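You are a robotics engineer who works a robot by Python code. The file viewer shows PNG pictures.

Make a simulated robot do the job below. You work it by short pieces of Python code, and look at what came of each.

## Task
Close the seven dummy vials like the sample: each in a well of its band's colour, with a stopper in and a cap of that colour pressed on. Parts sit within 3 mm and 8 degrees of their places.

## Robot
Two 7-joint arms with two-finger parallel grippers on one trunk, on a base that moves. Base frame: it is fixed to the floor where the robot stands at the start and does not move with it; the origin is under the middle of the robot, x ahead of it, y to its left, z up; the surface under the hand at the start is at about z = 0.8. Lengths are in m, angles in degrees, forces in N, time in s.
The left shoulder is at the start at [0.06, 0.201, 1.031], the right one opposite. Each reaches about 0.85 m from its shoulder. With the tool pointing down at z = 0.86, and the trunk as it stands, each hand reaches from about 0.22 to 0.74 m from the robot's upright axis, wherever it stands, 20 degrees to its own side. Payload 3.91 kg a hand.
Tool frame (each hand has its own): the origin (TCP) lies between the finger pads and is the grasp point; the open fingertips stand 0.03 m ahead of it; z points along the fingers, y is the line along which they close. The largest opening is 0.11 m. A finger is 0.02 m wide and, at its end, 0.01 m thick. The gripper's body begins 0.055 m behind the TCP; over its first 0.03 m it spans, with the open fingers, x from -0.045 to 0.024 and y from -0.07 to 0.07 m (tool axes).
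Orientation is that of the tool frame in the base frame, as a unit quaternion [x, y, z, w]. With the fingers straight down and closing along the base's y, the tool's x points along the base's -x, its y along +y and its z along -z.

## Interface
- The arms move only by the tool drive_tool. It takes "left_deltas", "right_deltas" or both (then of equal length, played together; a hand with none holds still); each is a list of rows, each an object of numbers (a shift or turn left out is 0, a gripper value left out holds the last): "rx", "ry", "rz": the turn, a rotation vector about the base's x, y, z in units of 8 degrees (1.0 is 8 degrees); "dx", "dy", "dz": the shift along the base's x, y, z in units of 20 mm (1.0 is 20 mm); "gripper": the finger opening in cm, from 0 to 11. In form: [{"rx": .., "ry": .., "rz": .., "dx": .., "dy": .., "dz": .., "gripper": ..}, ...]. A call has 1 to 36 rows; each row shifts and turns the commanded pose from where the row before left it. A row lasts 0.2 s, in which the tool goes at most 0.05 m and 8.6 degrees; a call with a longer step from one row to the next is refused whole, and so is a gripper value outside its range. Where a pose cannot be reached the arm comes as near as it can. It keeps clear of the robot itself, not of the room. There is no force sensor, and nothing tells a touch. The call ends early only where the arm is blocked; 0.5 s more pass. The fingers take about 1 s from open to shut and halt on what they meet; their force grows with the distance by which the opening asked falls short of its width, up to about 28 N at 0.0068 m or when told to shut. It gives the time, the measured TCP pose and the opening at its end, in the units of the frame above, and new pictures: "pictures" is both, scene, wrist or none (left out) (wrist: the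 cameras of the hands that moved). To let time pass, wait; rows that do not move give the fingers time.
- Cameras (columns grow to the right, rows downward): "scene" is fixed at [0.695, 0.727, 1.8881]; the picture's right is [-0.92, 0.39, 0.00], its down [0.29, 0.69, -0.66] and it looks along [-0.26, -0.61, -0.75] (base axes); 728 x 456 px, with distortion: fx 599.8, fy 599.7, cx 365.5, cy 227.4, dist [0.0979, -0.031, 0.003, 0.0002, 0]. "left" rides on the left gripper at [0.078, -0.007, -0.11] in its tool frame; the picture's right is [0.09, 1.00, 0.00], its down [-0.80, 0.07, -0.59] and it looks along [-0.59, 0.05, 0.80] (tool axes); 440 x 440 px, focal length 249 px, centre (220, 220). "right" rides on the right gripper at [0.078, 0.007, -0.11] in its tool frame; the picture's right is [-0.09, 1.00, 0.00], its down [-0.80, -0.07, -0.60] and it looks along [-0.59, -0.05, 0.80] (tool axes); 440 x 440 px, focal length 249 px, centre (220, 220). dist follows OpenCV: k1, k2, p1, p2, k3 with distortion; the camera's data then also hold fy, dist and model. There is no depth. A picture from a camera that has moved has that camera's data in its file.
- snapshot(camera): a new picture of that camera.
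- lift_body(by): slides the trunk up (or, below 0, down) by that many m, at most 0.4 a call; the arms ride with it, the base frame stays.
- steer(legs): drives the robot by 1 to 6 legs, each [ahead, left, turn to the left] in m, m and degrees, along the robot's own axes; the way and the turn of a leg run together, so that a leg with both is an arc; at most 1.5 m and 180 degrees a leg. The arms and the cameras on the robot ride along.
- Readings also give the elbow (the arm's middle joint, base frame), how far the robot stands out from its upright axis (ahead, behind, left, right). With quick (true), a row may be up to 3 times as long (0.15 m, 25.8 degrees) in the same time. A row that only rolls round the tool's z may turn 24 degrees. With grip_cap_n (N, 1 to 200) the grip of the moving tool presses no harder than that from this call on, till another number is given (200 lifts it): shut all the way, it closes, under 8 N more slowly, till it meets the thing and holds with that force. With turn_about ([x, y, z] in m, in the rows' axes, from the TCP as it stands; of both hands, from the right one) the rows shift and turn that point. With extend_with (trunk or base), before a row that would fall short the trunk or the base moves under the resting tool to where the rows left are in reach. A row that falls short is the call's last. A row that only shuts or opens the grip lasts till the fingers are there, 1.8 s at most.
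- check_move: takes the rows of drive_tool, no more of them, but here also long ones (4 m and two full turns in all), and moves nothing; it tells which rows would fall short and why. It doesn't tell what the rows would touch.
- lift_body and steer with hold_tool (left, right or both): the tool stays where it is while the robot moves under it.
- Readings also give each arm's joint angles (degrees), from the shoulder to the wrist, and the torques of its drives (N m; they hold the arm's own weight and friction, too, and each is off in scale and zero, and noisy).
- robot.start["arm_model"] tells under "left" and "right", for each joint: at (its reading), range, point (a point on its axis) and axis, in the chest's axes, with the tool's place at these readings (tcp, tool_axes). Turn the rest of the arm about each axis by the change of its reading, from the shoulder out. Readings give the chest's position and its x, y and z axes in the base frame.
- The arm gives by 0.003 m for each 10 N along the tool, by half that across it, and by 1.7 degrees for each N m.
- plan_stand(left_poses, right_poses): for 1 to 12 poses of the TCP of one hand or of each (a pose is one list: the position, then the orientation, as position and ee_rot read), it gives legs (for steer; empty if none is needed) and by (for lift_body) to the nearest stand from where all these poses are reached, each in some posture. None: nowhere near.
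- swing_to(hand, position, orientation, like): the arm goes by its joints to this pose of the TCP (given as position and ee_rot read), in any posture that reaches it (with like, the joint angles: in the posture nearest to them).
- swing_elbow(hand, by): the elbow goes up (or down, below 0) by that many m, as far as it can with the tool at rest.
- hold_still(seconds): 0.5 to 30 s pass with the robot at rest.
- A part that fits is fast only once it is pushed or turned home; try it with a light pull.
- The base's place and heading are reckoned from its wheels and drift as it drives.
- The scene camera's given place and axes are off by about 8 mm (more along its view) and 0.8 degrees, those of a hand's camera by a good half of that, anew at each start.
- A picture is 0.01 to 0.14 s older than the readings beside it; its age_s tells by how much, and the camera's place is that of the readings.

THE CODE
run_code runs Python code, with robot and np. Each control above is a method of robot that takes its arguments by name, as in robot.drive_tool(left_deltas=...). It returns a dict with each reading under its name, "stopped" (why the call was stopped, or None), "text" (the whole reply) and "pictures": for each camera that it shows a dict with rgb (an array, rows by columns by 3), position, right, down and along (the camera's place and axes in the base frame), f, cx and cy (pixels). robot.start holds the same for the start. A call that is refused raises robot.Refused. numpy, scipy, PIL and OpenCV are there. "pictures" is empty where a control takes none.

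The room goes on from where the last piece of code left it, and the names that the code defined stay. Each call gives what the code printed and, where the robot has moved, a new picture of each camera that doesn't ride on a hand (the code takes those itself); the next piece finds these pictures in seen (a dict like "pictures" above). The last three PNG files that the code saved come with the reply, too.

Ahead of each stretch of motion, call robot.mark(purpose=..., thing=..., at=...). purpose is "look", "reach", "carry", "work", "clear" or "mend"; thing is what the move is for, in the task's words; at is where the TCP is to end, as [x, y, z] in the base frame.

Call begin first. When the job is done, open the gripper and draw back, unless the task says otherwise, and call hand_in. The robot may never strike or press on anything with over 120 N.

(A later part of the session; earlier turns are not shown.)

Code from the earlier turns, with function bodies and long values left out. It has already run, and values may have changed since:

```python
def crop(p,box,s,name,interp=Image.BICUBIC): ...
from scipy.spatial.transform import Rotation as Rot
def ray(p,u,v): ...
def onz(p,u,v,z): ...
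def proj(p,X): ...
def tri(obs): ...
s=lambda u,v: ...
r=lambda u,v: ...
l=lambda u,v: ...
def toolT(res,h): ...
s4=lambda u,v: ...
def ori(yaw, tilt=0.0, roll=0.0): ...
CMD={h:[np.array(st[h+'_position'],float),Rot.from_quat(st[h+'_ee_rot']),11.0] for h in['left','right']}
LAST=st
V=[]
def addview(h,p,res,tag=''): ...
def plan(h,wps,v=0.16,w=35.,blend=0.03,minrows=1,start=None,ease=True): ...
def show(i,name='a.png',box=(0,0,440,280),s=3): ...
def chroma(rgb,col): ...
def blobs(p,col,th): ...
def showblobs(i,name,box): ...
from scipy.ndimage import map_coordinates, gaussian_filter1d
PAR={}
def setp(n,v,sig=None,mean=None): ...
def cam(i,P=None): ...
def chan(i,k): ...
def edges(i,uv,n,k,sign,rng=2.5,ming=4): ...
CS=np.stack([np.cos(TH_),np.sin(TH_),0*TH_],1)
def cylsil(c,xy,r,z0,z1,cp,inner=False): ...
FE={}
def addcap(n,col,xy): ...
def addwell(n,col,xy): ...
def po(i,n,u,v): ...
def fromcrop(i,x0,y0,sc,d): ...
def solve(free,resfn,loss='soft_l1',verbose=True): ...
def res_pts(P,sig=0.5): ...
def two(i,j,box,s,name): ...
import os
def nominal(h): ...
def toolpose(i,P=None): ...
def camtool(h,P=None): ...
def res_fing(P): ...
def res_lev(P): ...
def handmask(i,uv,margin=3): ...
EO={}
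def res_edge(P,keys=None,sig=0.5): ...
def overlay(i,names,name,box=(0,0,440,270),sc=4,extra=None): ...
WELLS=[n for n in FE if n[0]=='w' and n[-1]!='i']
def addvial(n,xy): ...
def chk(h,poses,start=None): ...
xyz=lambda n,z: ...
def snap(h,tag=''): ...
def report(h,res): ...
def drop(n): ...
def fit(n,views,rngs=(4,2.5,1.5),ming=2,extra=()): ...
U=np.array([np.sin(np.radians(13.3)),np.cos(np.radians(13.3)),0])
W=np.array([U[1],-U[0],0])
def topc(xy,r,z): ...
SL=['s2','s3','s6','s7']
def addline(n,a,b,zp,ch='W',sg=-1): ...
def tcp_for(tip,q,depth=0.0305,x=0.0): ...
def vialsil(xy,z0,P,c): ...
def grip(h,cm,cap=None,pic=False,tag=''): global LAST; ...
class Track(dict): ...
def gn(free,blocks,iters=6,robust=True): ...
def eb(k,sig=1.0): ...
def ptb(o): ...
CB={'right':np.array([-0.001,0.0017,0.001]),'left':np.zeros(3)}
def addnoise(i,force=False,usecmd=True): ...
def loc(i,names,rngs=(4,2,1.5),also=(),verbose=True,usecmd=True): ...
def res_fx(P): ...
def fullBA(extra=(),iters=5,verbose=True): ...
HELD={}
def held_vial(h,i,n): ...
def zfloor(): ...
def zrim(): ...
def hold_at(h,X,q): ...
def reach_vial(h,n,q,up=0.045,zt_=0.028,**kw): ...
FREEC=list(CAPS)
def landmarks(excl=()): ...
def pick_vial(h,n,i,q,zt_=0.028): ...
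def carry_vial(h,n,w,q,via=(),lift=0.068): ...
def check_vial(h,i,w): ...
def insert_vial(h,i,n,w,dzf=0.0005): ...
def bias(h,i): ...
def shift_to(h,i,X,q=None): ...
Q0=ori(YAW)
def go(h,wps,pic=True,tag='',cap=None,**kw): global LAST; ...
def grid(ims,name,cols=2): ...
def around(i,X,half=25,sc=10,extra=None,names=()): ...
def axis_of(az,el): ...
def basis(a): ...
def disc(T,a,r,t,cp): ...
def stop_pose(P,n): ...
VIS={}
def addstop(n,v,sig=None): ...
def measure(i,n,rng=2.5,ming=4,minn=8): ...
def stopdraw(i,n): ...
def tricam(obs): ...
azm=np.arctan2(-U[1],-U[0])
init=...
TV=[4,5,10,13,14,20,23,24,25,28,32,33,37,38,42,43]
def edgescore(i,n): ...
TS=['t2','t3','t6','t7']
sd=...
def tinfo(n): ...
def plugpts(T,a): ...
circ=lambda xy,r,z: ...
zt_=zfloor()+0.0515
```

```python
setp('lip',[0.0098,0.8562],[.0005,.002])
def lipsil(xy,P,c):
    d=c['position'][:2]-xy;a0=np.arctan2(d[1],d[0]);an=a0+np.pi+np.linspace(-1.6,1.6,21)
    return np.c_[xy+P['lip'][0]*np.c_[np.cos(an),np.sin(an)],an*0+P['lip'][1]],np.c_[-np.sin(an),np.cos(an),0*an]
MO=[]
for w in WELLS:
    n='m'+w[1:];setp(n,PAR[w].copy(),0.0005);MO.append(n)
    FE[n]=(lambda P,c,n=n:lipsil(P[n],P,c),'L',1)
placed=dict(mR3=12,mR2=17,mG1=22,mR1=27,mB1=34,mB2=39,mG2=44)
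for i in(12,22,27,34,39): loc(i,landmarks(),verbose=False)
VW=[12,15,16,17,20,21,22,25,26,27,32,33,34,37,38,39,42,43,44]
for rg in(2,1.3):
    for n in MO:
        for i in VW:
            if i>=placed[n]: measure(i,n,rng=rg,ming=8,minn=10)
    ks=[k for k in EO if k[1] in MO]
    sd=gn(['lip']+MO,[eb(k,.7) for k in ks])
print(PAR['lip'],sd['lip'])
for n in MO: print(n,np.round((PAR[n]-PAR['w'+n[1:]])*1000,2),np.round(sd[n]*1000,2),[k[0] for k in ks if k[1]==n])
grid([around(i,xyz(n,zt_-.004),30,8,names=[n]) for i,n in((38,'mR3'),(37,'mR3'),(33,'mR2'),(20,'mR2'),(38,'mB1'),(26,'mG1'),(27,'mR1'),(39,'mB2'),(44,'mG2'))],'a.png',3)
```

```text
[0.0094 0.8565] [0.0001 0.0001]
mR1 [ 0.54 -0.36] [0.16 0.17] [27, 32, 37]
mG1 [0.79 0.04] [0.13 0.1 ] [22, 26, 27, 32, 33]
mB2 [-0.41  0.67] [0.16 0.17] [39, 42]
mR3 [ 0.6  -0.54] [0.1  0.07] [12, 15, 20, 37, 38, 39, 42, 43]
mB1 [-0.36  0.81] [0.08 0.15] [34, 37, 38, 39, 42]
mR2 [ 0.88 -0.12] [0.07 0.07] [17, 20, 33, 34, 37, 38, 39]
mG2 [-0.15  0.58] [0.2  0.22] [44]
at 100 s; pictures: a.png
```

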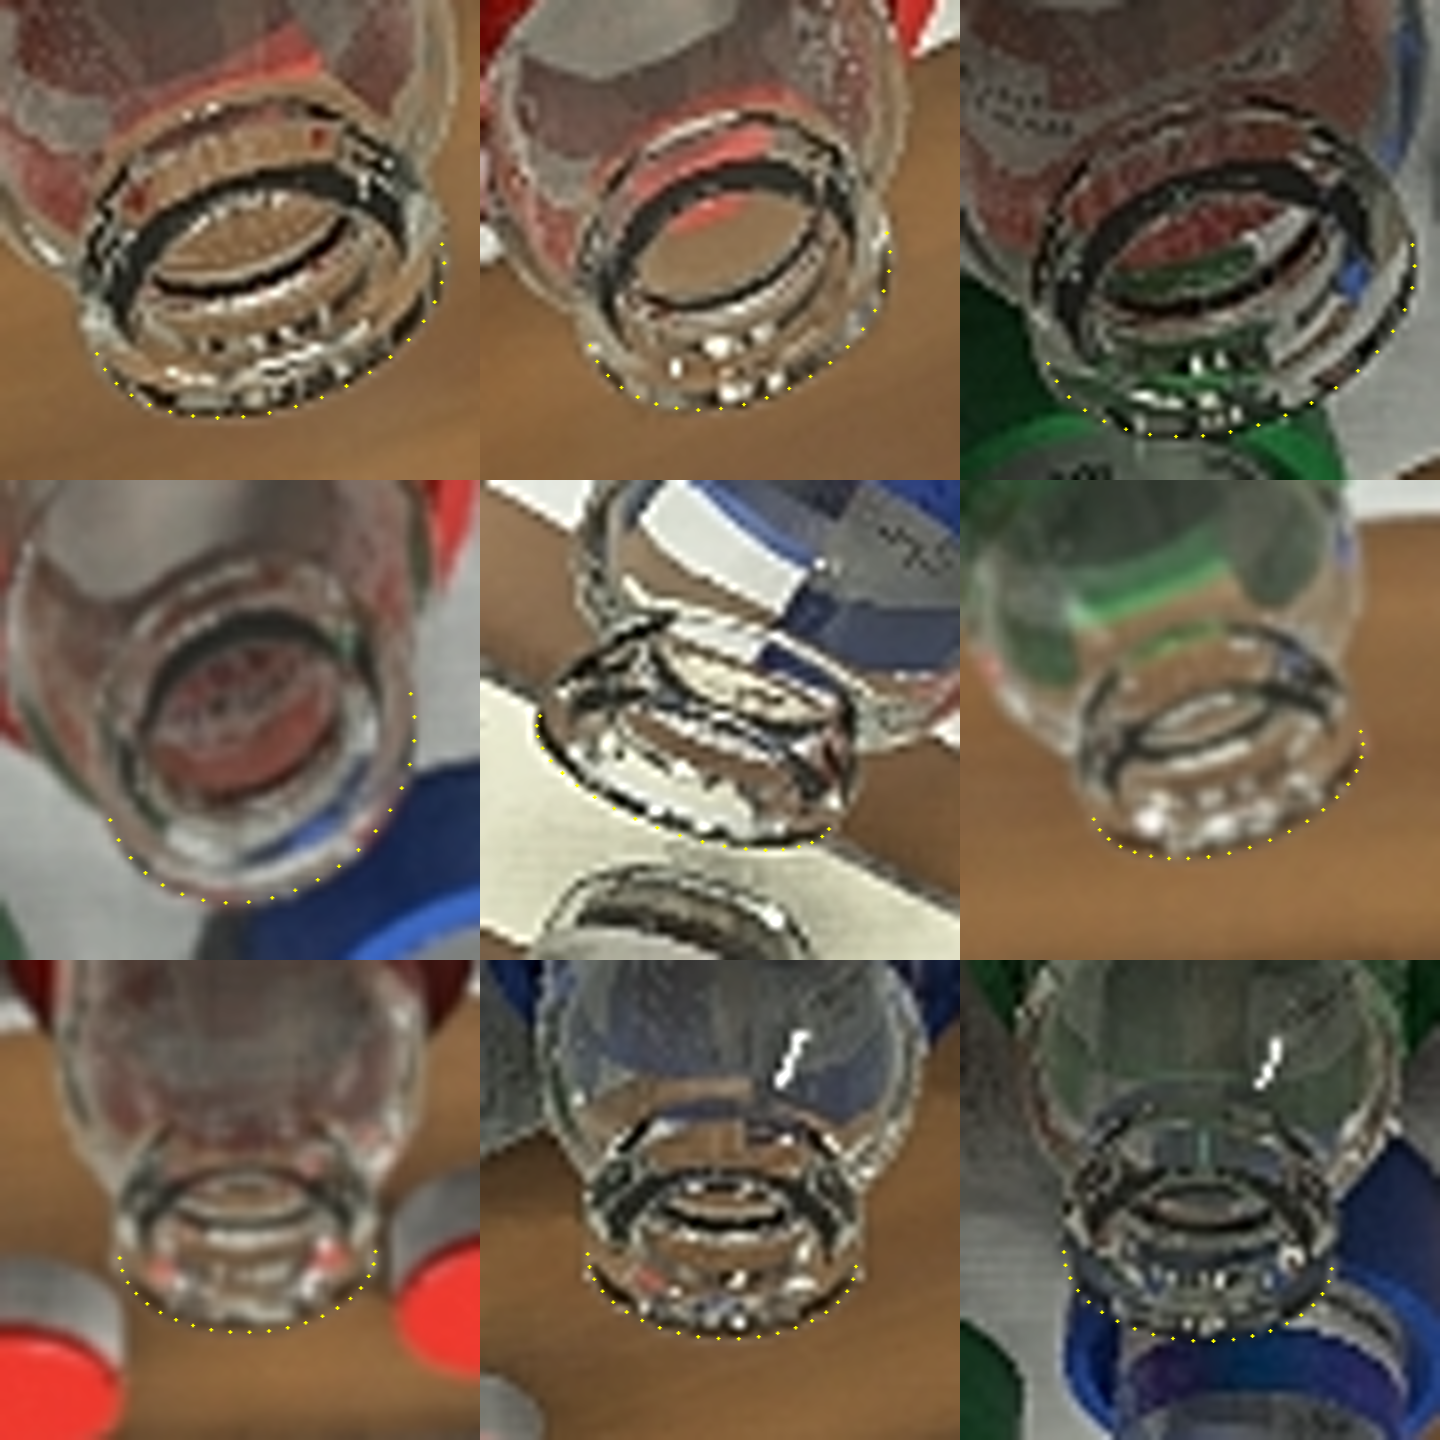

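```python
for n in MO: PAR[n]=PAR['w'+n[1:]]+0.6*(PAR[n]-PAR['w'+n[1:]]);drop(n)
UPR=['u1','u4','u5'];LY=list(TS)
def landmarks(excl=()):
    return [n for n in WELLS+FREEC+SL+UPR+['smp'] if n not in excl]
def loc(i,names,rngs=(3,1.5,1.2),also=(),verbose=True,usecmd=True):
    addnoise(i,usecmd=usecmd)
    for k_,rg in enumerate(rngs):
        for n in names:
            if n in VIS and k_==0: continue
            measure(i,n,rng=rg,ming=2.5)
        ks=[(i,n) for n in names if (i,n) in EO]
        sd=gn(['v%d'%i]+list(also),[eb(k) for k in ks])
    t,Rm=toolpose(i)
    if verbose: print('loc',i,'tool',t,'-cmd',np.round((t-V[i]['cmd'][0])*1000,1),'rot',np.round(np.degrees((Rot.from_matrix(Rm)*Rot.from_quat(V[i]['cmd'][1]).inv()).as_rotvec()),2),'sd',np.round(sd['v%d'%i][:3]*1000,2),' '.join('%s:%d/%.1f'%(k[1],EO[k][2].sum(),np.sqrt((res_edge(PAR,[k],1)**2).mean())) for k in ks))
    return t,Rm
TIP=0.0302
def tip(i):
    t,Rm=toolpose(i);return t+Rm@[0,0,TIP]
i=snap('right','hover u1');loc(i,landmarks())
T=np.r_[PAR['u1'],PAR['zs'][0]];g=tcp_for(T-[0,0,.0035],Q0,TIP)
robot.mark(purpose='reach',thing='stopper',at=list(g))
j=go('right',[(g+bias('right',i),Q0,2.8)],v=.06,tag='at u1');loc(j,landmarks())
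print('tip - stopper top mm',(tip(j)-T)*1000)
overlay(j,['s2','s3','cR1','cR2'],'a.png',sc=4,extra=stopdraw(j,'u1'));
```

```text
view 46 tool(cam) [ 0.4606 -0.5606  0.8855] -cmd mm [-1.9  1.6  0.5] -read [-0.3 -2.2 -0.4] rot [ 0.07 -0.17 -0.04]
loc 46 tool [ 0.4614 -0.5602  0.8849] -cmd [-1.1  1.9 -0.1] rot [ 0.03 -0.1  -0.06] sd [0.3  0.3  0.19] cR1:36/0.2 cR2:36/0.2 cR3:36/0.1 s2:36/0.2 s3:36/0.2 u1:48/0.6 u4:46/0.3
right t=101.5 pos [0.4626, -0.5617, 0.8485] w 0.0279 stopped None tq [-4.49, -16.43, 1.23, -5.11, -0.1, 0.01, 0.02]
  view 47 tool(cam) [ 0.4605 -0.5602  0.8494] -cmd mm [-2.6  3.1  2.5] -read [-2.1  1.5  0.9] rot [ 0.2  -0.11 -0.05]
loc 47 tool [ 0.4612 -0.5623  0.8486] -cmd [-1.9  1.1  1.8] rot [ 0.11 -0.04 -0.06] sd [0.25 0.26 0.16] cR1:36/0.2 cR2:36/0.1 cR3:20/0.4 s2:36/0.2 s3:36/0.3 u1:38/0.4
tip - stopper top mm [-0.7921 -0.8272 -2.2316]
at 102 s; pictures: scene, a.png
```

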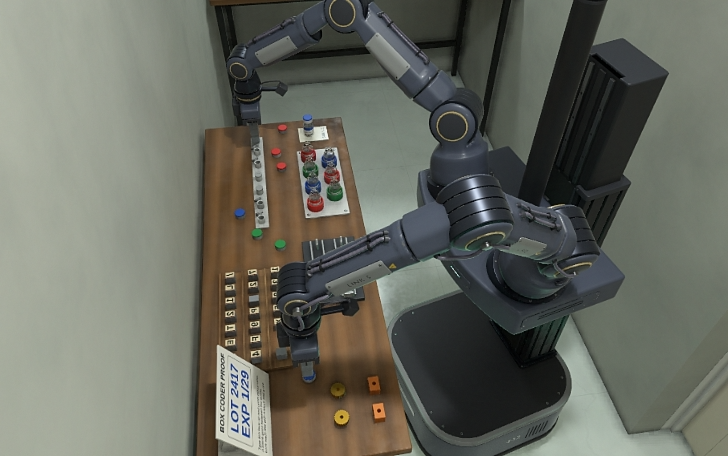

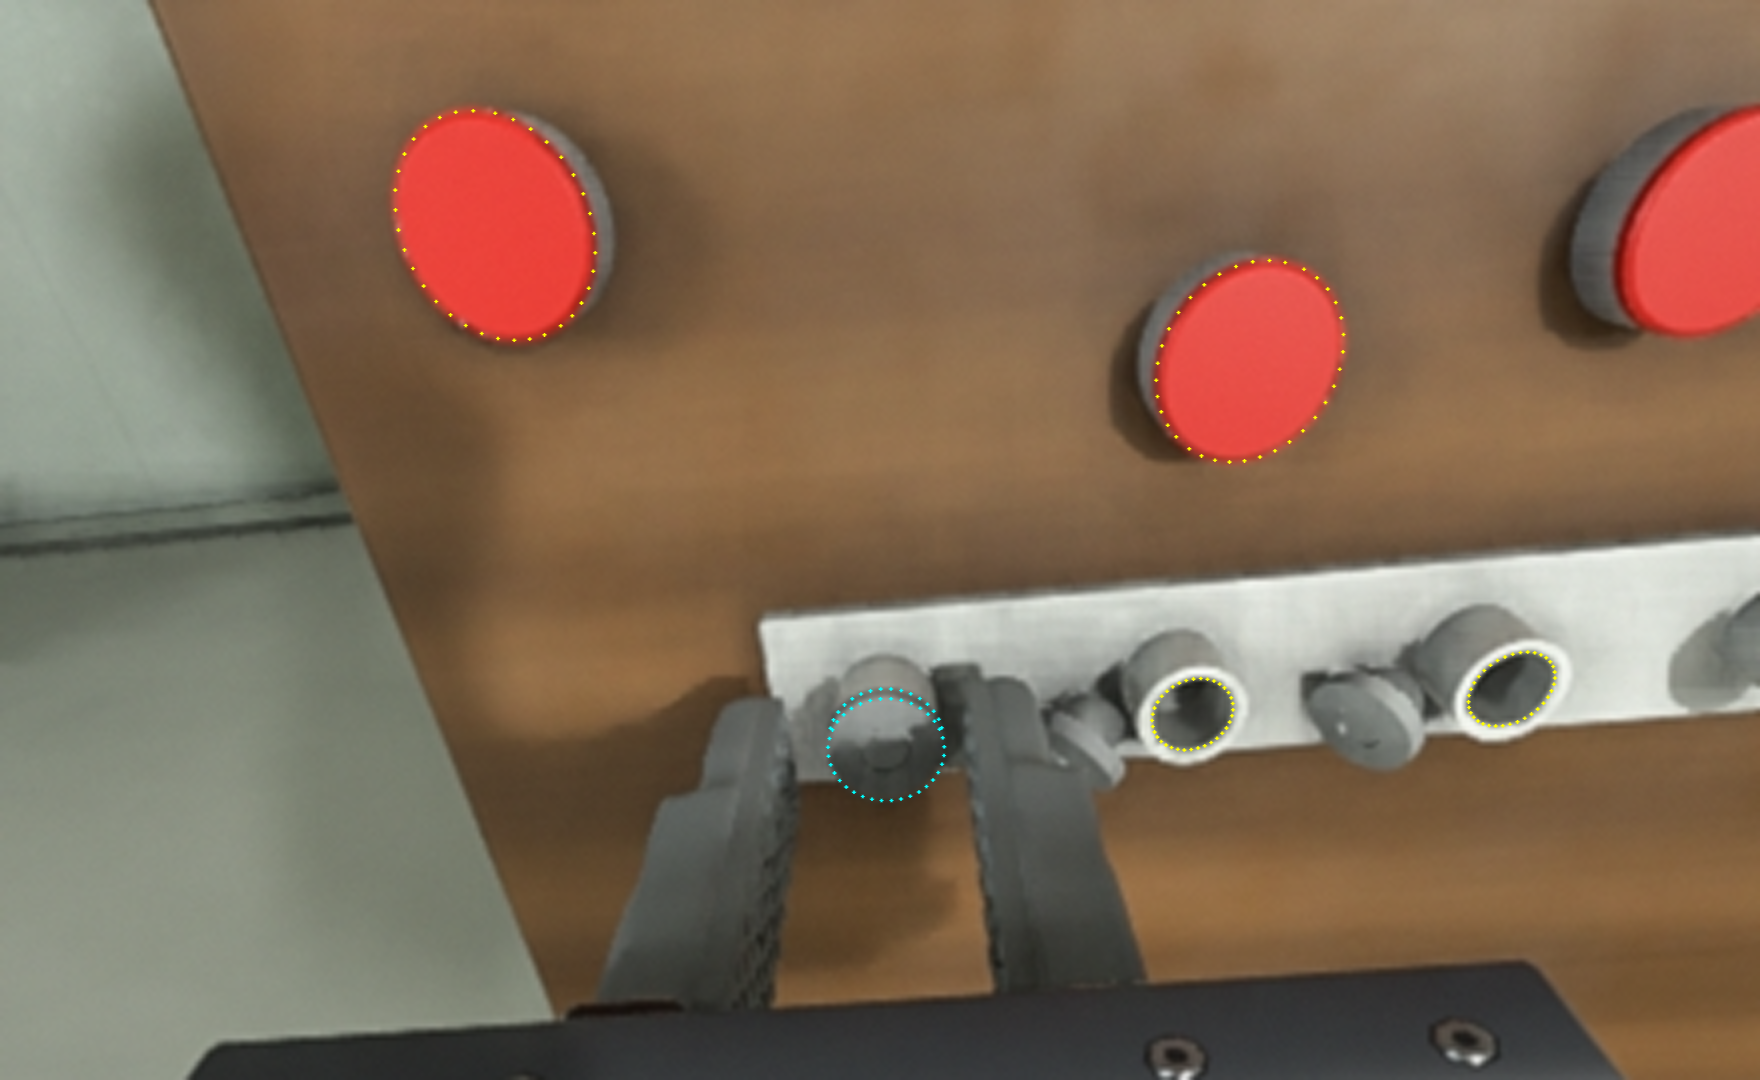

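```python
def nudge_grip(h,d,cm,cap=None,tag=''):
    global LAST
    d=np.array(d,float);rows=[]
    if np.linalg.norm(d)>1e-5: rows=[dict(dx=float(d[0]/.02),dy=float(d[1]/.02),dz=float(d[2]/.02))]
    a={h+'_deltas':rows+[dict(gripper=float(cm))]}
    if cap: a['grip_cap_n']=cap
    LAST=robot.drive_tool(**a);CMD[h]=[CMD[h][0]+d,CMD[h][1],cm];report(h,LAST)
    return snap(h,tag)
k=nudge_grip('right',[0.0005,0.0006,-0.0011],0,cap=12,tag='held u1');UPR.remove('u1');loc(k,landmarks())
print('tip - stopper top mm',(tip(k)-T)*1000)
grid([around(j,T,32,10,extra=stopdraw(j,'u1')),around(k,T,32,10,extra=stopdraw(k,'u1'))],'a.png')
```

```text
right t=102.7 pos [0.4615, -0.5597, 0.8476] w 0.0183 stopped None tq [-5.44, -15.88, 1.27, -4.97, -0.02, 0.15, 0.07]
  view 48 tool(cam) [ 0.4615 -0.5613  0.8461] -cmd mm [-2.1  1.4  0.3] -read [-0.  -1.6 -1.5] rot [0.36 0.07 0.01]
loc 48 tool [ 0.462  -0.5616  0.8471] -cmd [-1.6  1.1  1.4] rot [ 0.21  0.03 -0.05] sd [0.26 0.27 0.16] cR1:36/0.2 cR2:36/0.2 cR3:20/0.4 s2:36/0.3 s3:36/0.3
tip - stopper top mm [-0.0322 -0.1246 -3.7111]
at 103 s; pictures: scene, a.png
```

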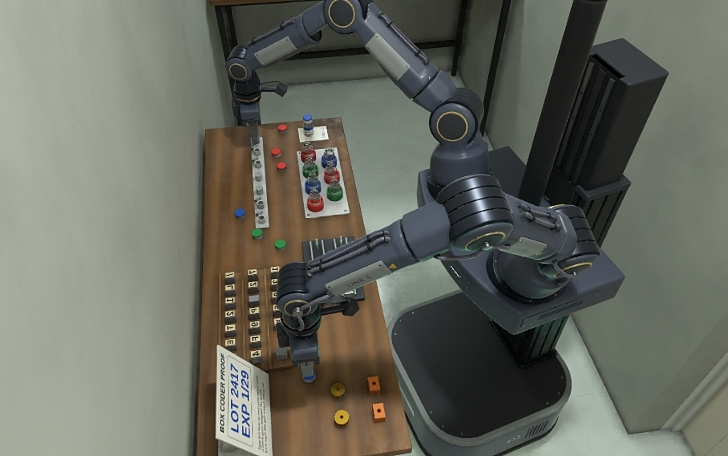

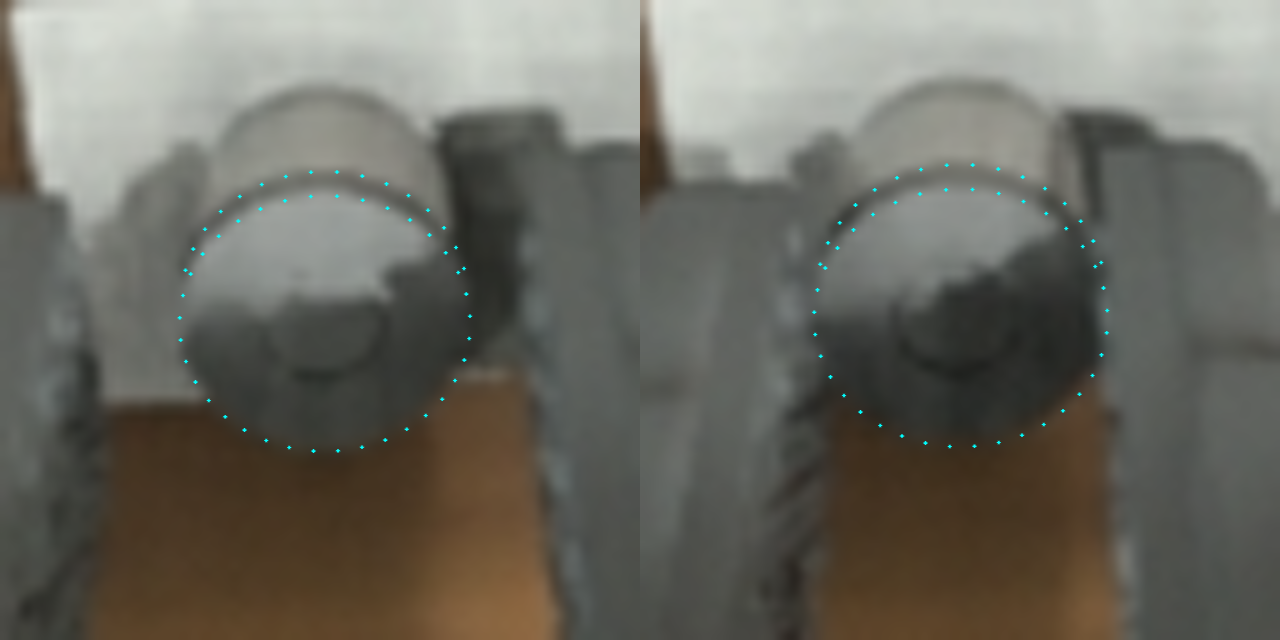

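```python
ZM=0.8565;FL=0.0033
def set_held(h,i,X,a=(0,0,1)):
    t,Rm=toolpose(i);HELD[h]=Rm.T@(np.array(X)-t);HELD[h+'a']=Rm.T@np.array(a,float);print('held',HELD[h],HELD[h+'a'])
def held_world(h,i):
    t,Rm=toolpose(i);return t+Rm@HELD[h],Rm@HELD[h+'a']
def helddraw(h,i):
    T,a=held_world(h,i);X,_,vis=disc(T,a,*PAR['stp'],cam(i)['position']);return [X[vis]]
set_held('right',k,T)
def carry_stop(m,q,ztrav=0.888,gap=0.015):
    h='right';p0=CMD[h][0];hv=hold_at(h,xyz(m,ZM+gap),q)-CB[h]
    robot.mark(purpose='carry',thing='stopper',at=list(hold_at(h,xyz(m,ZM+FL),q)))
    z=hold_at(h,[0,0,ztrav],q)[2]
    i=go(h,[(p0+[0,0,.014],),(np.r_[p0[:2],z],),(np.r_[hv[:2],z],q),(hv,)],v=[.05,.12,.18,.04],blend=.022,tag='hover '+m)
    check_stop(i,m);return i
def check_stop(i,m):
    loc(i,landmarks());T,a=held_world('right',i);print('stopper top - mouth mm',(T-xyz(m,ZM))*1000,'axis',a)
    grid([overlay(i,WELLS,None,sc=3,box=(60,20,380,260)),around(i,T,36,10,extra=helddraw('right',i)+[circ(PAR[m],.0097,ZM)[::2]])],'a.png')
i=carry_stop('mB1',Q0)
```

```text
held [0.     0.0001 0.0265] [ 0.0014  0.0034 -1.    ]
right t=106.0 pos [0.3103, -0.4018, 0.8996] w 0.0181 stopped None tq [-2.56, -8.37, 1.36, -3.85, -0.16, 0.06, 0.04]
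  view 49 tool(cam) [ 0.309  -0.4007  0.8995] -cmd mm [-1.4  1.4  2. ] -read [-1.3  1.1 -0.1] rot [0.32 0.12 0.05]
loc 49 tool [ 0.3084 -0.4016  0.8984] -cmd [-1.9  0.4  0.9] rot [0.19 0.14 0.  ] sd [0.3  0.34 0.24] wG1:11/0.3 wB2:30/0.4 wR3:23/0.3 wB1:22/0.4 wR2:28/0.4 wG2:30/0.5 cR1:13/0.1 smp:36/0.2
stopper top - mouth mm [-0.6004 -0.81   15.4061] axis [0.0018 0.0004 1.    ]
at 106 s; pictures: scene, a.png
```

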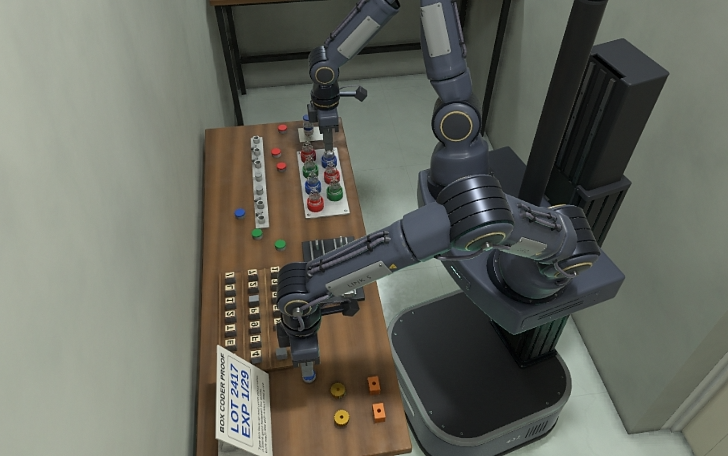

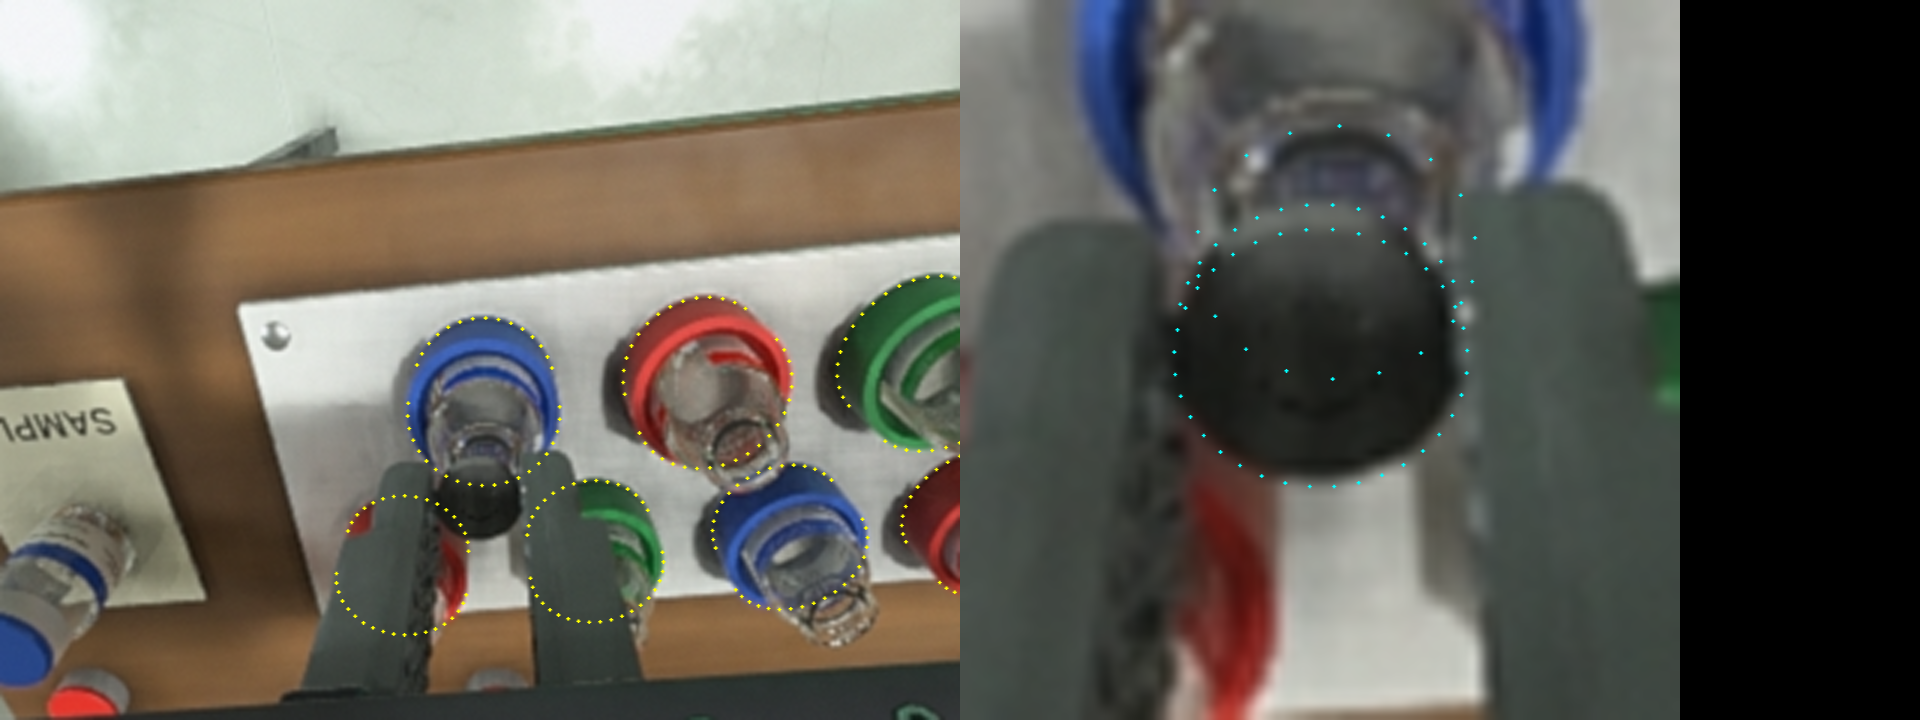

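```python
CB['right']=np.array([-0.0018,0.0008,0.001])
def insert_stop(i,m,dz=-0.001,off=(0,0,0)):
    h='right';tg=shift_to(h,i,xyz(m,ZM+FL+dz)+off);mid=np.r_[tg[:2],CMD[h][0][2]-.003]
    j=go(h,[(mid,),(tg,)],v=[.008,.015],blend=.001,tag='in '+m);check_stop(j,m);return j
j=insert_stop(i,'mB1',off=(0,-.0002,0))
```

```text
right t=107.9 pos [0.3109, -0.3997, 0.8885] w 0.0181 stopped None tq [-1.77, -7.59, 0.72, -2.64, -0.19, -0.19, 0.03]
  view 50 tool(cam) [ 0.3088 -0.3997  0.8875] -cmd mm [-2.2  1.7  3.2] -read [-2.1 -0.  -1. ] rot [ 0.24  0.15 -0.04]
loc 50 tool [ 0.31   -0.4003  0.8875] -cmd [-1.   1.1  3.2] rot [0.1  0.07 0.07] sd [0.3  0.33 0.24] wG1:8/0.3 wB2:26/0.4 wR3:21/0.3 wB1:20/0.4 wR2:28/0.3 wG2:27/0.5 smp:30/0.3
stopper top - mouth mm [0.9764 0.4325 4.4762] axis [0.0007 0.0019 1.    ]
at 108 s; pictures: scene, a.png
```

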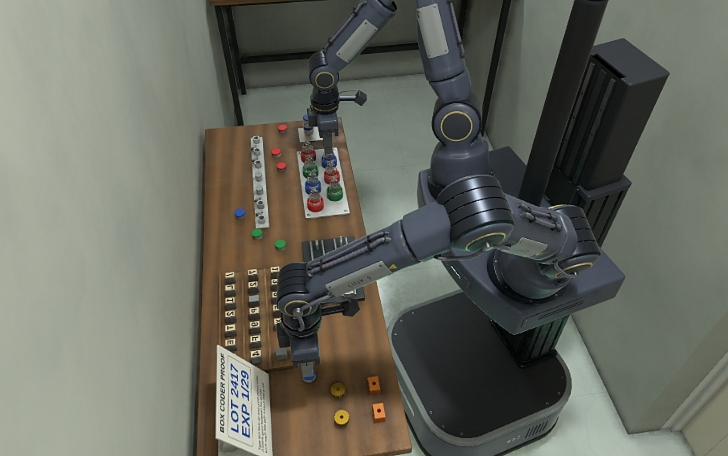

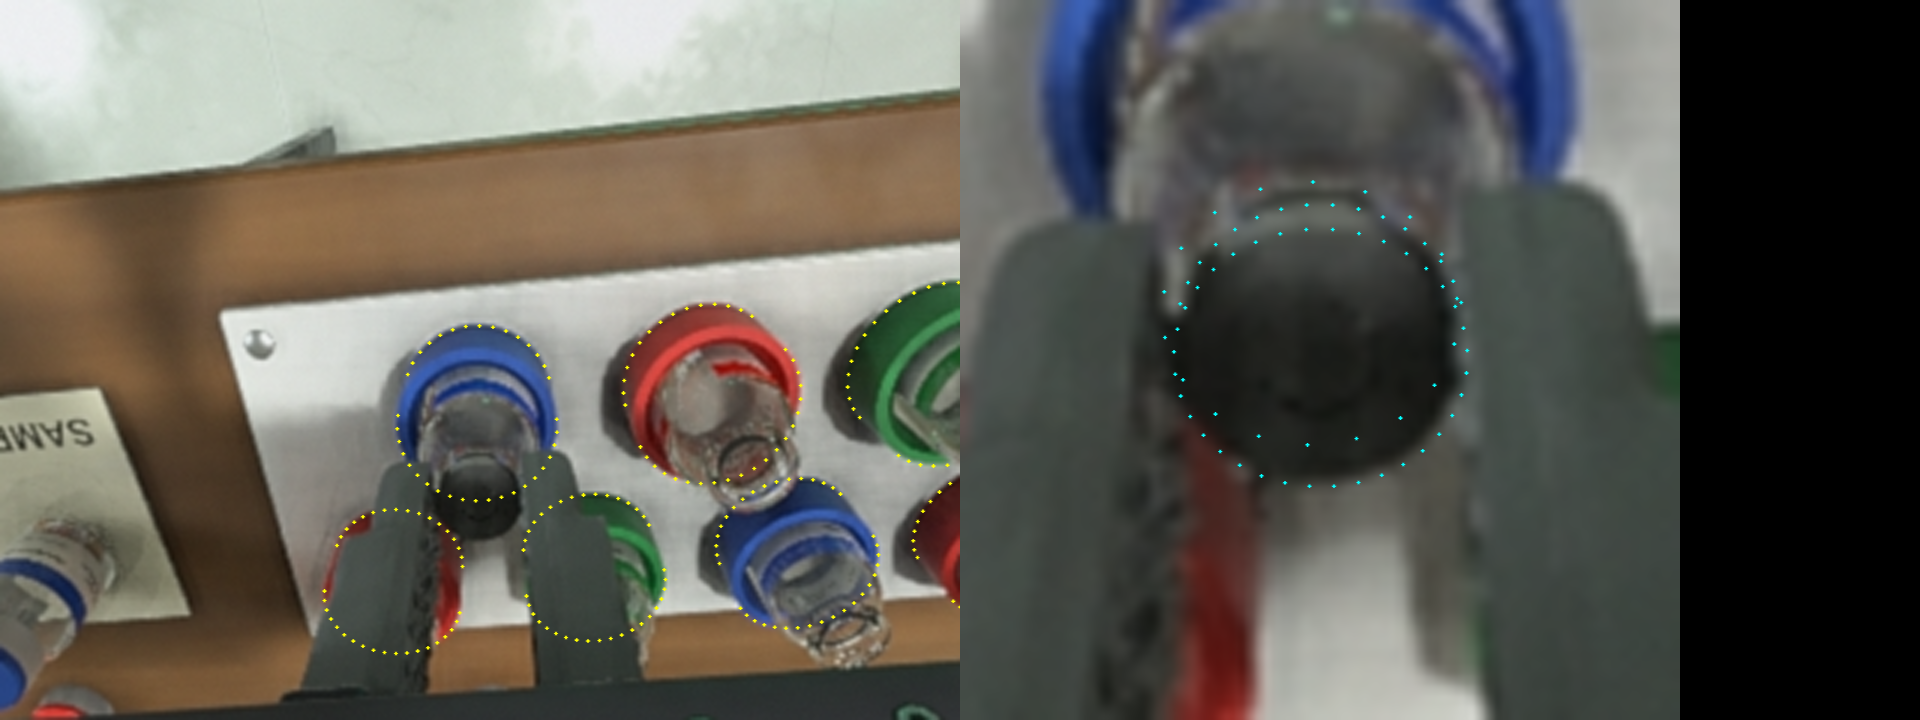

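```python
robot.mark(purpose='work',thing='stopper',at=list(CMD['right'][0]+[0,0,-.003]))
j2=go('right',[(CMD['right'][0]+[-.0004,-.0002,-.003],)],v=.01,tag='press mB1');check_stop(j2,'mB1')
robot.mark(purpose='clear',thing='stopper',at=list(CMD['right'][0]+[0,0,.02]))
```

```text
right t=108.7 pos [0.311, -0.3998, 0.8883] w 0.0181 stopped None tq [-1.53, -5.13, 0.21, -1.68, -0.17, -0.15, 0.04]
  view 51 tool(cam) [ 0.3089 -0.3999  0.8873] -cmd mm [-1.6  1.7  6. ] -read [-2.1 -0.1 -1. ] rot [ 0.17  0.09 -0.05]
loc 51 tool [ 0.31   -0.4004  0.8873] -cmd [-0.6  1.2  6. ] rot [0.07 0.01 0.04] sd [0.29 0.33 0.24] wG1:8/0.3 wB2:27/0.5 wR3:21/0.3 wB1:20/0.3 wR2:26/0.3 wG2:28/0.4 smp:30/0.3
stopper top - mouth mm [1.0207 0.3555 4.2675] axis [-0.0004  0.0024  1.    ]
at 109 s; pictures: scene, a.png
```

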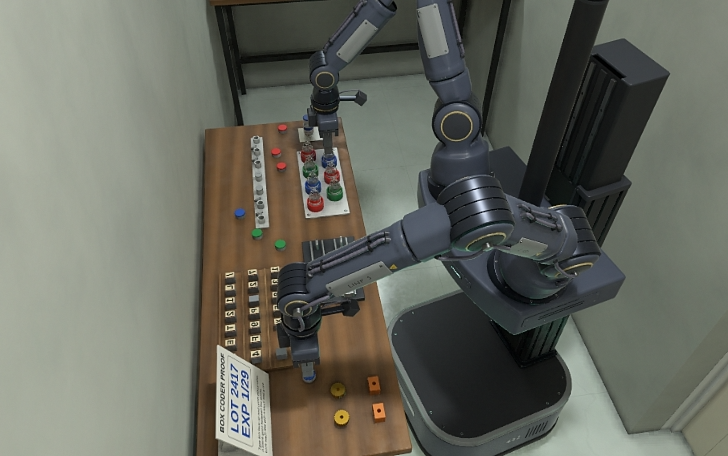

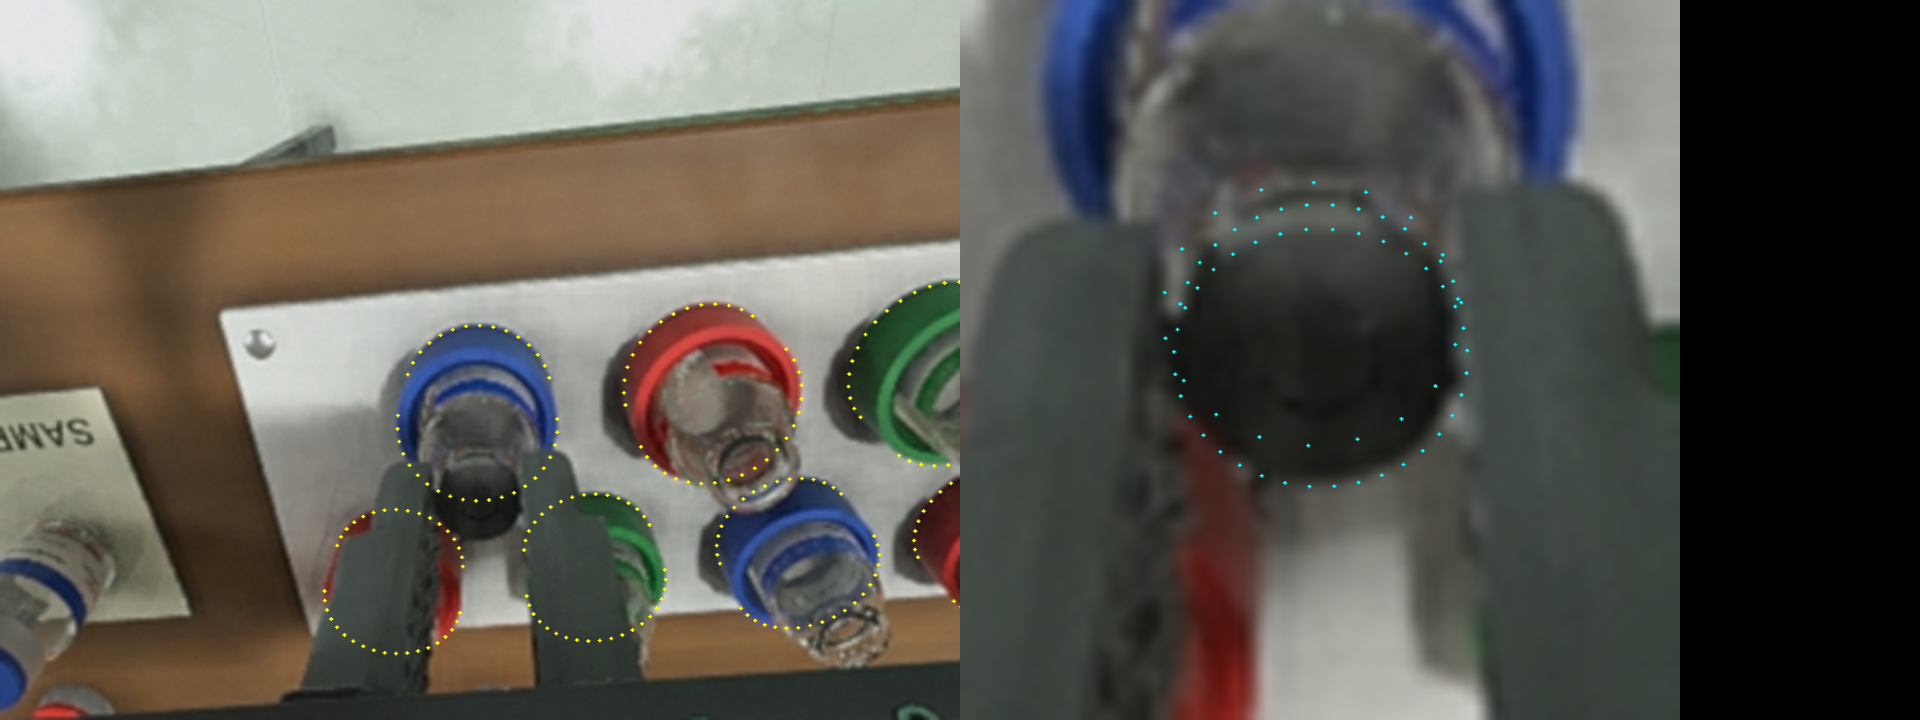

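```python
k=nudge_grip('right',[0,0,.0045],2.8,tag='released mB1');loc(k,landmarks())
setp('zi',ZM+FL,0.003)
def addin(m):
    n='i'+m[1:];setp(n,np.r_[PAR[m],ZM+FL,0,0],[.001,.001,.002,.1,.1])
    def pose(P,n=n):
        v=P[n];a=np.array([v[3],v[4],1.]);return v[:3],a/np.linalg.norm(a)
    FE[n]=(lambda P,c:disc(*pose(P),P['stp'][0],P['stp'][1],c['position'])[:2],'L',0)
    VIS[n]=lambda P,c:disc(*pose(P),P['stp'][0],P['stp'][1],c['position'])[2]
    return n
n=addin('mB1')
def reach_upr(n,up=0.025):
    h='right';p0=CMD[h][0];T=np.r_[PAR[n],PAR['zs'][0]];g=tcp_for(T-[0,0,.0035],Q0,TIP)-CB[h]
    robot.mark(purpose='reach',thing='stopper',at=list(g))
    zc=p0[2]+up
    i=go(h,[(np.r_[p0[:2],zc],),(np.r_[g[:2],zc],Q0),(g+[0,0,.014],)],v=[.08,.18,.08],blend=.02,tag='hover '+n);loc(i,landmarks())
    print('tip - top',(tip(i)-T)*1000);return i
i=reach_upr('u4')
grid([around(k,PAR[n][:3],32,10,extra=stopdraw(k,n)),overlay(i,['s3','s6','s2','cR3'],None,sc=3,box=(40,30,400,243),extra=stopdraw(i,'u4')+stopdraw(i,'u5')+stopdraw(i,'t3'))],'a.png')
```

```text
right t=109.9 pos [0.3094, -0.4005, 0.8891] w 0.028 stopped None tq [-2.39, -9.12, 1.22, -3.56, -0.12, 0.07, 0.05]
  view 52 tool(cam) [ 0.3082 -0.4009  0.8877] -cmd mm [-2.3  0.8  1.9] -read [-1.2 -0.4 -1.4] rot [0.34 0.21 0.02]
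loc 52 tool [ 0.3094 -0.4015  0.8877] -cmd [-1.2  0.1  1.9] rot [0.12 0.13 0.08] sd [0.3  0.33 0.24] wR1:13/0.6 wB2:26/0.4 wR3:21/0.4 wB1:21/0.4 wR2:26/0.3 wG2:23/0.4 smp:30/0.3
right t=112.6 pos [0.4973, -0.414, 0.8615] w 0.028 stopped None tq [-4.95, -14.78, 1.62, -4.31, -0.19, -0.03, 0.05]
  view 53 tool(cam) [ 0.4979 -0.4159  0.861 ] -cmd mm [-1.2  0.6  0.7] -read [ 0.6 -1.9 -0.5] rot [ 0.21 -0.15  0.09]
loc 53 tool [ 0.4979 -0.4157  0.8614] -cmd [-1.3  0.8  1. ] rot [ 0.13 -0.08  0.07] sd [0.25 0.26 0.16] cR2:36/0.1 cR3:36/0.1 cB1:36/0.2 s2:36/0.4 s3:36/0.5 s6:36/0.2 u4:44/0.4 u5:36/0.3
tip - top [ 0.5847  0.0215 10.5428]
at 113 s; pictures: scene
```

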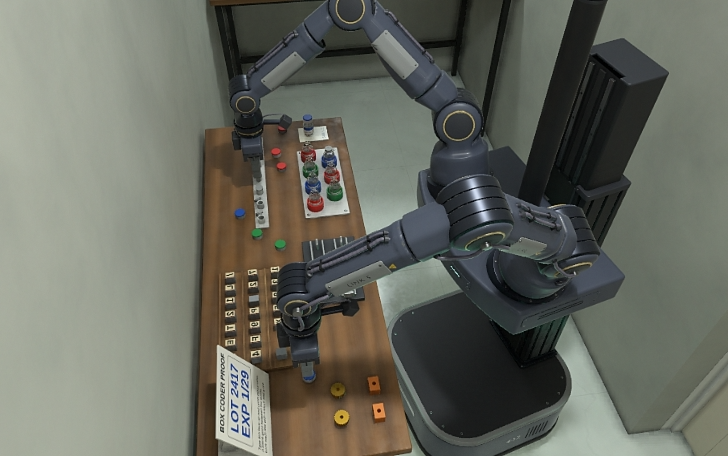

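```python
print(os.listdir('.'))
grid([around(k,PAR['iB1'][:3],32,10,extra=stopdraw(k,'iB1')),overlay(i,['s3','s6','s2','cR3'],None,sc=3,box=(40,30,400,243),extra=stopdraw(i,'u4')+stopdraw(i,'u5')+stopdraw(i,'t3'))],'d.png')
crop(seen['scene'],(285,105,355,220),10,'e.png');
```

```text
['now.json', '.link', 'r.png', '.new', 'a.png', '.mark', 'c.png', 's.png', '.shown', 'l.png', 'printed.txt', 'pics', 'b.png']
at 113 s; pictures: e.png
```

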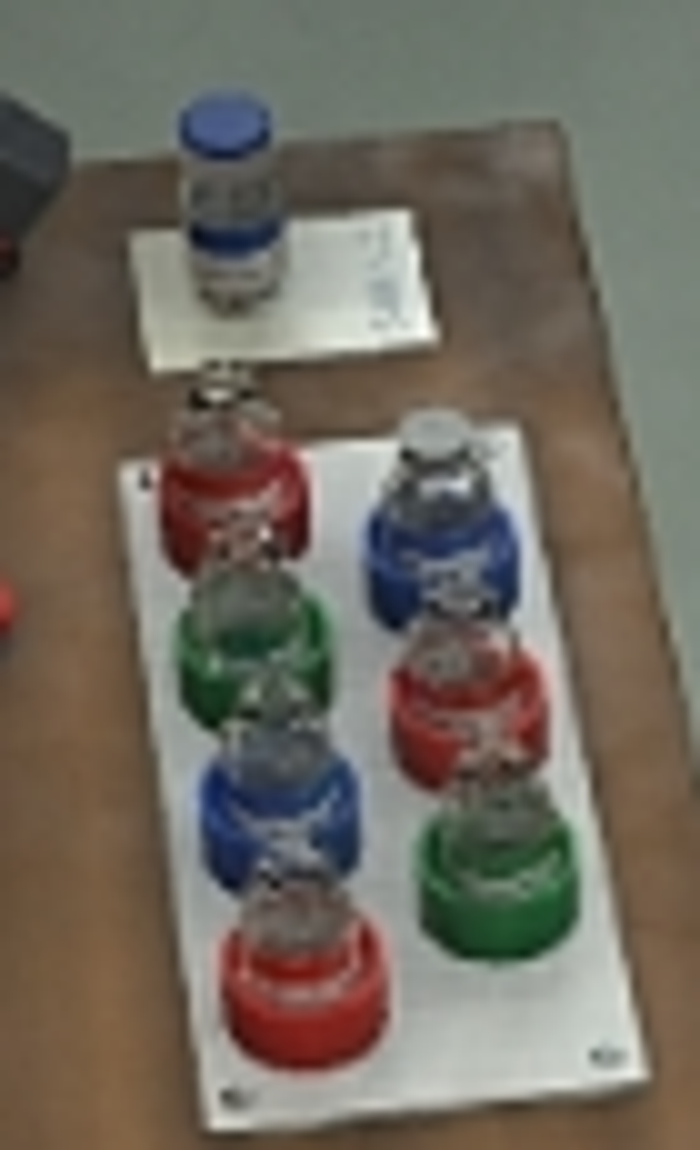

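```python
grid([around(k,PAR['iB1'][:3],32,10,extra=stopdraw(k,'iB1')),overlay(i,['s3','s6','s2','cR3'],None,sc=3,box=(70,30,370,243),extra=stopdraw(i,'u4')+stopdraw(i,'u5')+stopdraw(i,'t3'))],'d.png')
def pick_upr(n,i):
    h='right';T=np.r_[PAR[n],PAR['zs'][0]];g=tcp_for(T-[0,0,.0037],Q0,TIP)
    robot.mark(purpose='reach',thing='stopper',at=list(g))
    j=go(h,[(g+bias(h,i),Q0,2.8)],v=.04,tag='at '+n);loc(j,landmarks())
    d=T-[0,0,.0035]-tip(j);print('needed',d*1000);assert np.linalg.norm(d)<.004
    d=d*[0,0,.7] if abs(d[2])>.0007 else d*0
    k=nudge_grip(h,d,0,cap=12,tag='held '+n);UPR.remove(n);loc(k,landmarks())
    print('tip - stopper top mm',(tip(k)-T)*1000);assert .016<LAST['right_width']<.0205
    set_held(h,k,T);HELD[h][1]=0;HELD[h][2]+=0.0004;return k
k=pick_upr('u4',i)
i=carry_stop('mR2',Q0)
```

```text
right t=113.6 pos [0.4964, -0.4145, 0.8478] w 0.028 stopped None tq [-5.02, -14.87, 1.59, -4.08, -0.17, -0.03, 0.07]
  view 54 tool(cam) [ 0.4975 -0.4155  0.848 ] -cmd mm [-1.1  0.9  1.8] -read [ 1.1 -1.   0.2] rot [ 0.18 -0.1   0.12]
loc 54 tool [ 0.4985 -0.4166  0.8479] -cmd [-0.1 -0.1  1.7] rot [ 0.11 -0.1   0.06] sd [0.23 0.23 0.15] cR2:36/0.2 cR3:36/0.2 cB1:32/0.2 s2:36/0.5 s3:36/0.4 s6:36/0.2 u4:48/0.4 u5:47/0.3
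needed [-1.2321  0.8103 -0.5302]
right t=114.8 pos [0.4968, -0.4142, 0.8479] w 0.0177 stopped None tq [-5.02, -14.56, 1.86, -4.41, -0.12, 0.07, 0.03]
  view 55 tool(cam) [ 0.4978 -0.4155  0.8477] -cmd mm [-0.8  0.9  1.6] -read [ 1.  -1.3 -0.2] rot [0.3  0.11 0.03]
loc 55 tool [ 0.4984 -0.4161  0.8473] -cmd [-0.2  0.3  1.1] rot [0.17 0.04 0.02] sd [0.23 0.24 0.15] cR2:36/0.2 cR3:36/0.2 cB1:30/0.2 s2:36/0.4 s3:36/0.5 s6:36/0.2 u5:45/0.3
tip - stopper top mm [ 1.0607 -0.338  -3.5703]
held [0.0011 0.0001 0.0266] [ 0.0014  0.0026 -1.    ]
right t=117.9 pos [0.3249, -0.3407, 0.8977] w 0.0177 stopped None tq [-2.86, -7.6, 1.42, -3.35, -0.18, 0.01, 0.06]
  view 56 tool(cam) [ 0.325  -0.3422  0.8967] -cmd mm [-1.7  1.6 -0.8] -read [ 0.1 -1.5 -1. ] rot [0.24 0.06 0.05]
loc 56 tool [ 0.3248 -0.3422  0.8971] -cmd [-2.   1.6 -0.4] rot [0.14 0.05 0.02] sd [0.34 0.33 0.34] wR1:20/0.3 wB2:11/0.1 wR3:25/0.3 wB1:25/0.2 wR2:18/0.3 wG2:23/0.4 cR1:13/0.1
stopper top - mouth mm [-0.2019  0.8723 13.5523] axis [0.0001 0.0005 1.    ]
at 118 s; pictures: scene, d.png, a.png
```

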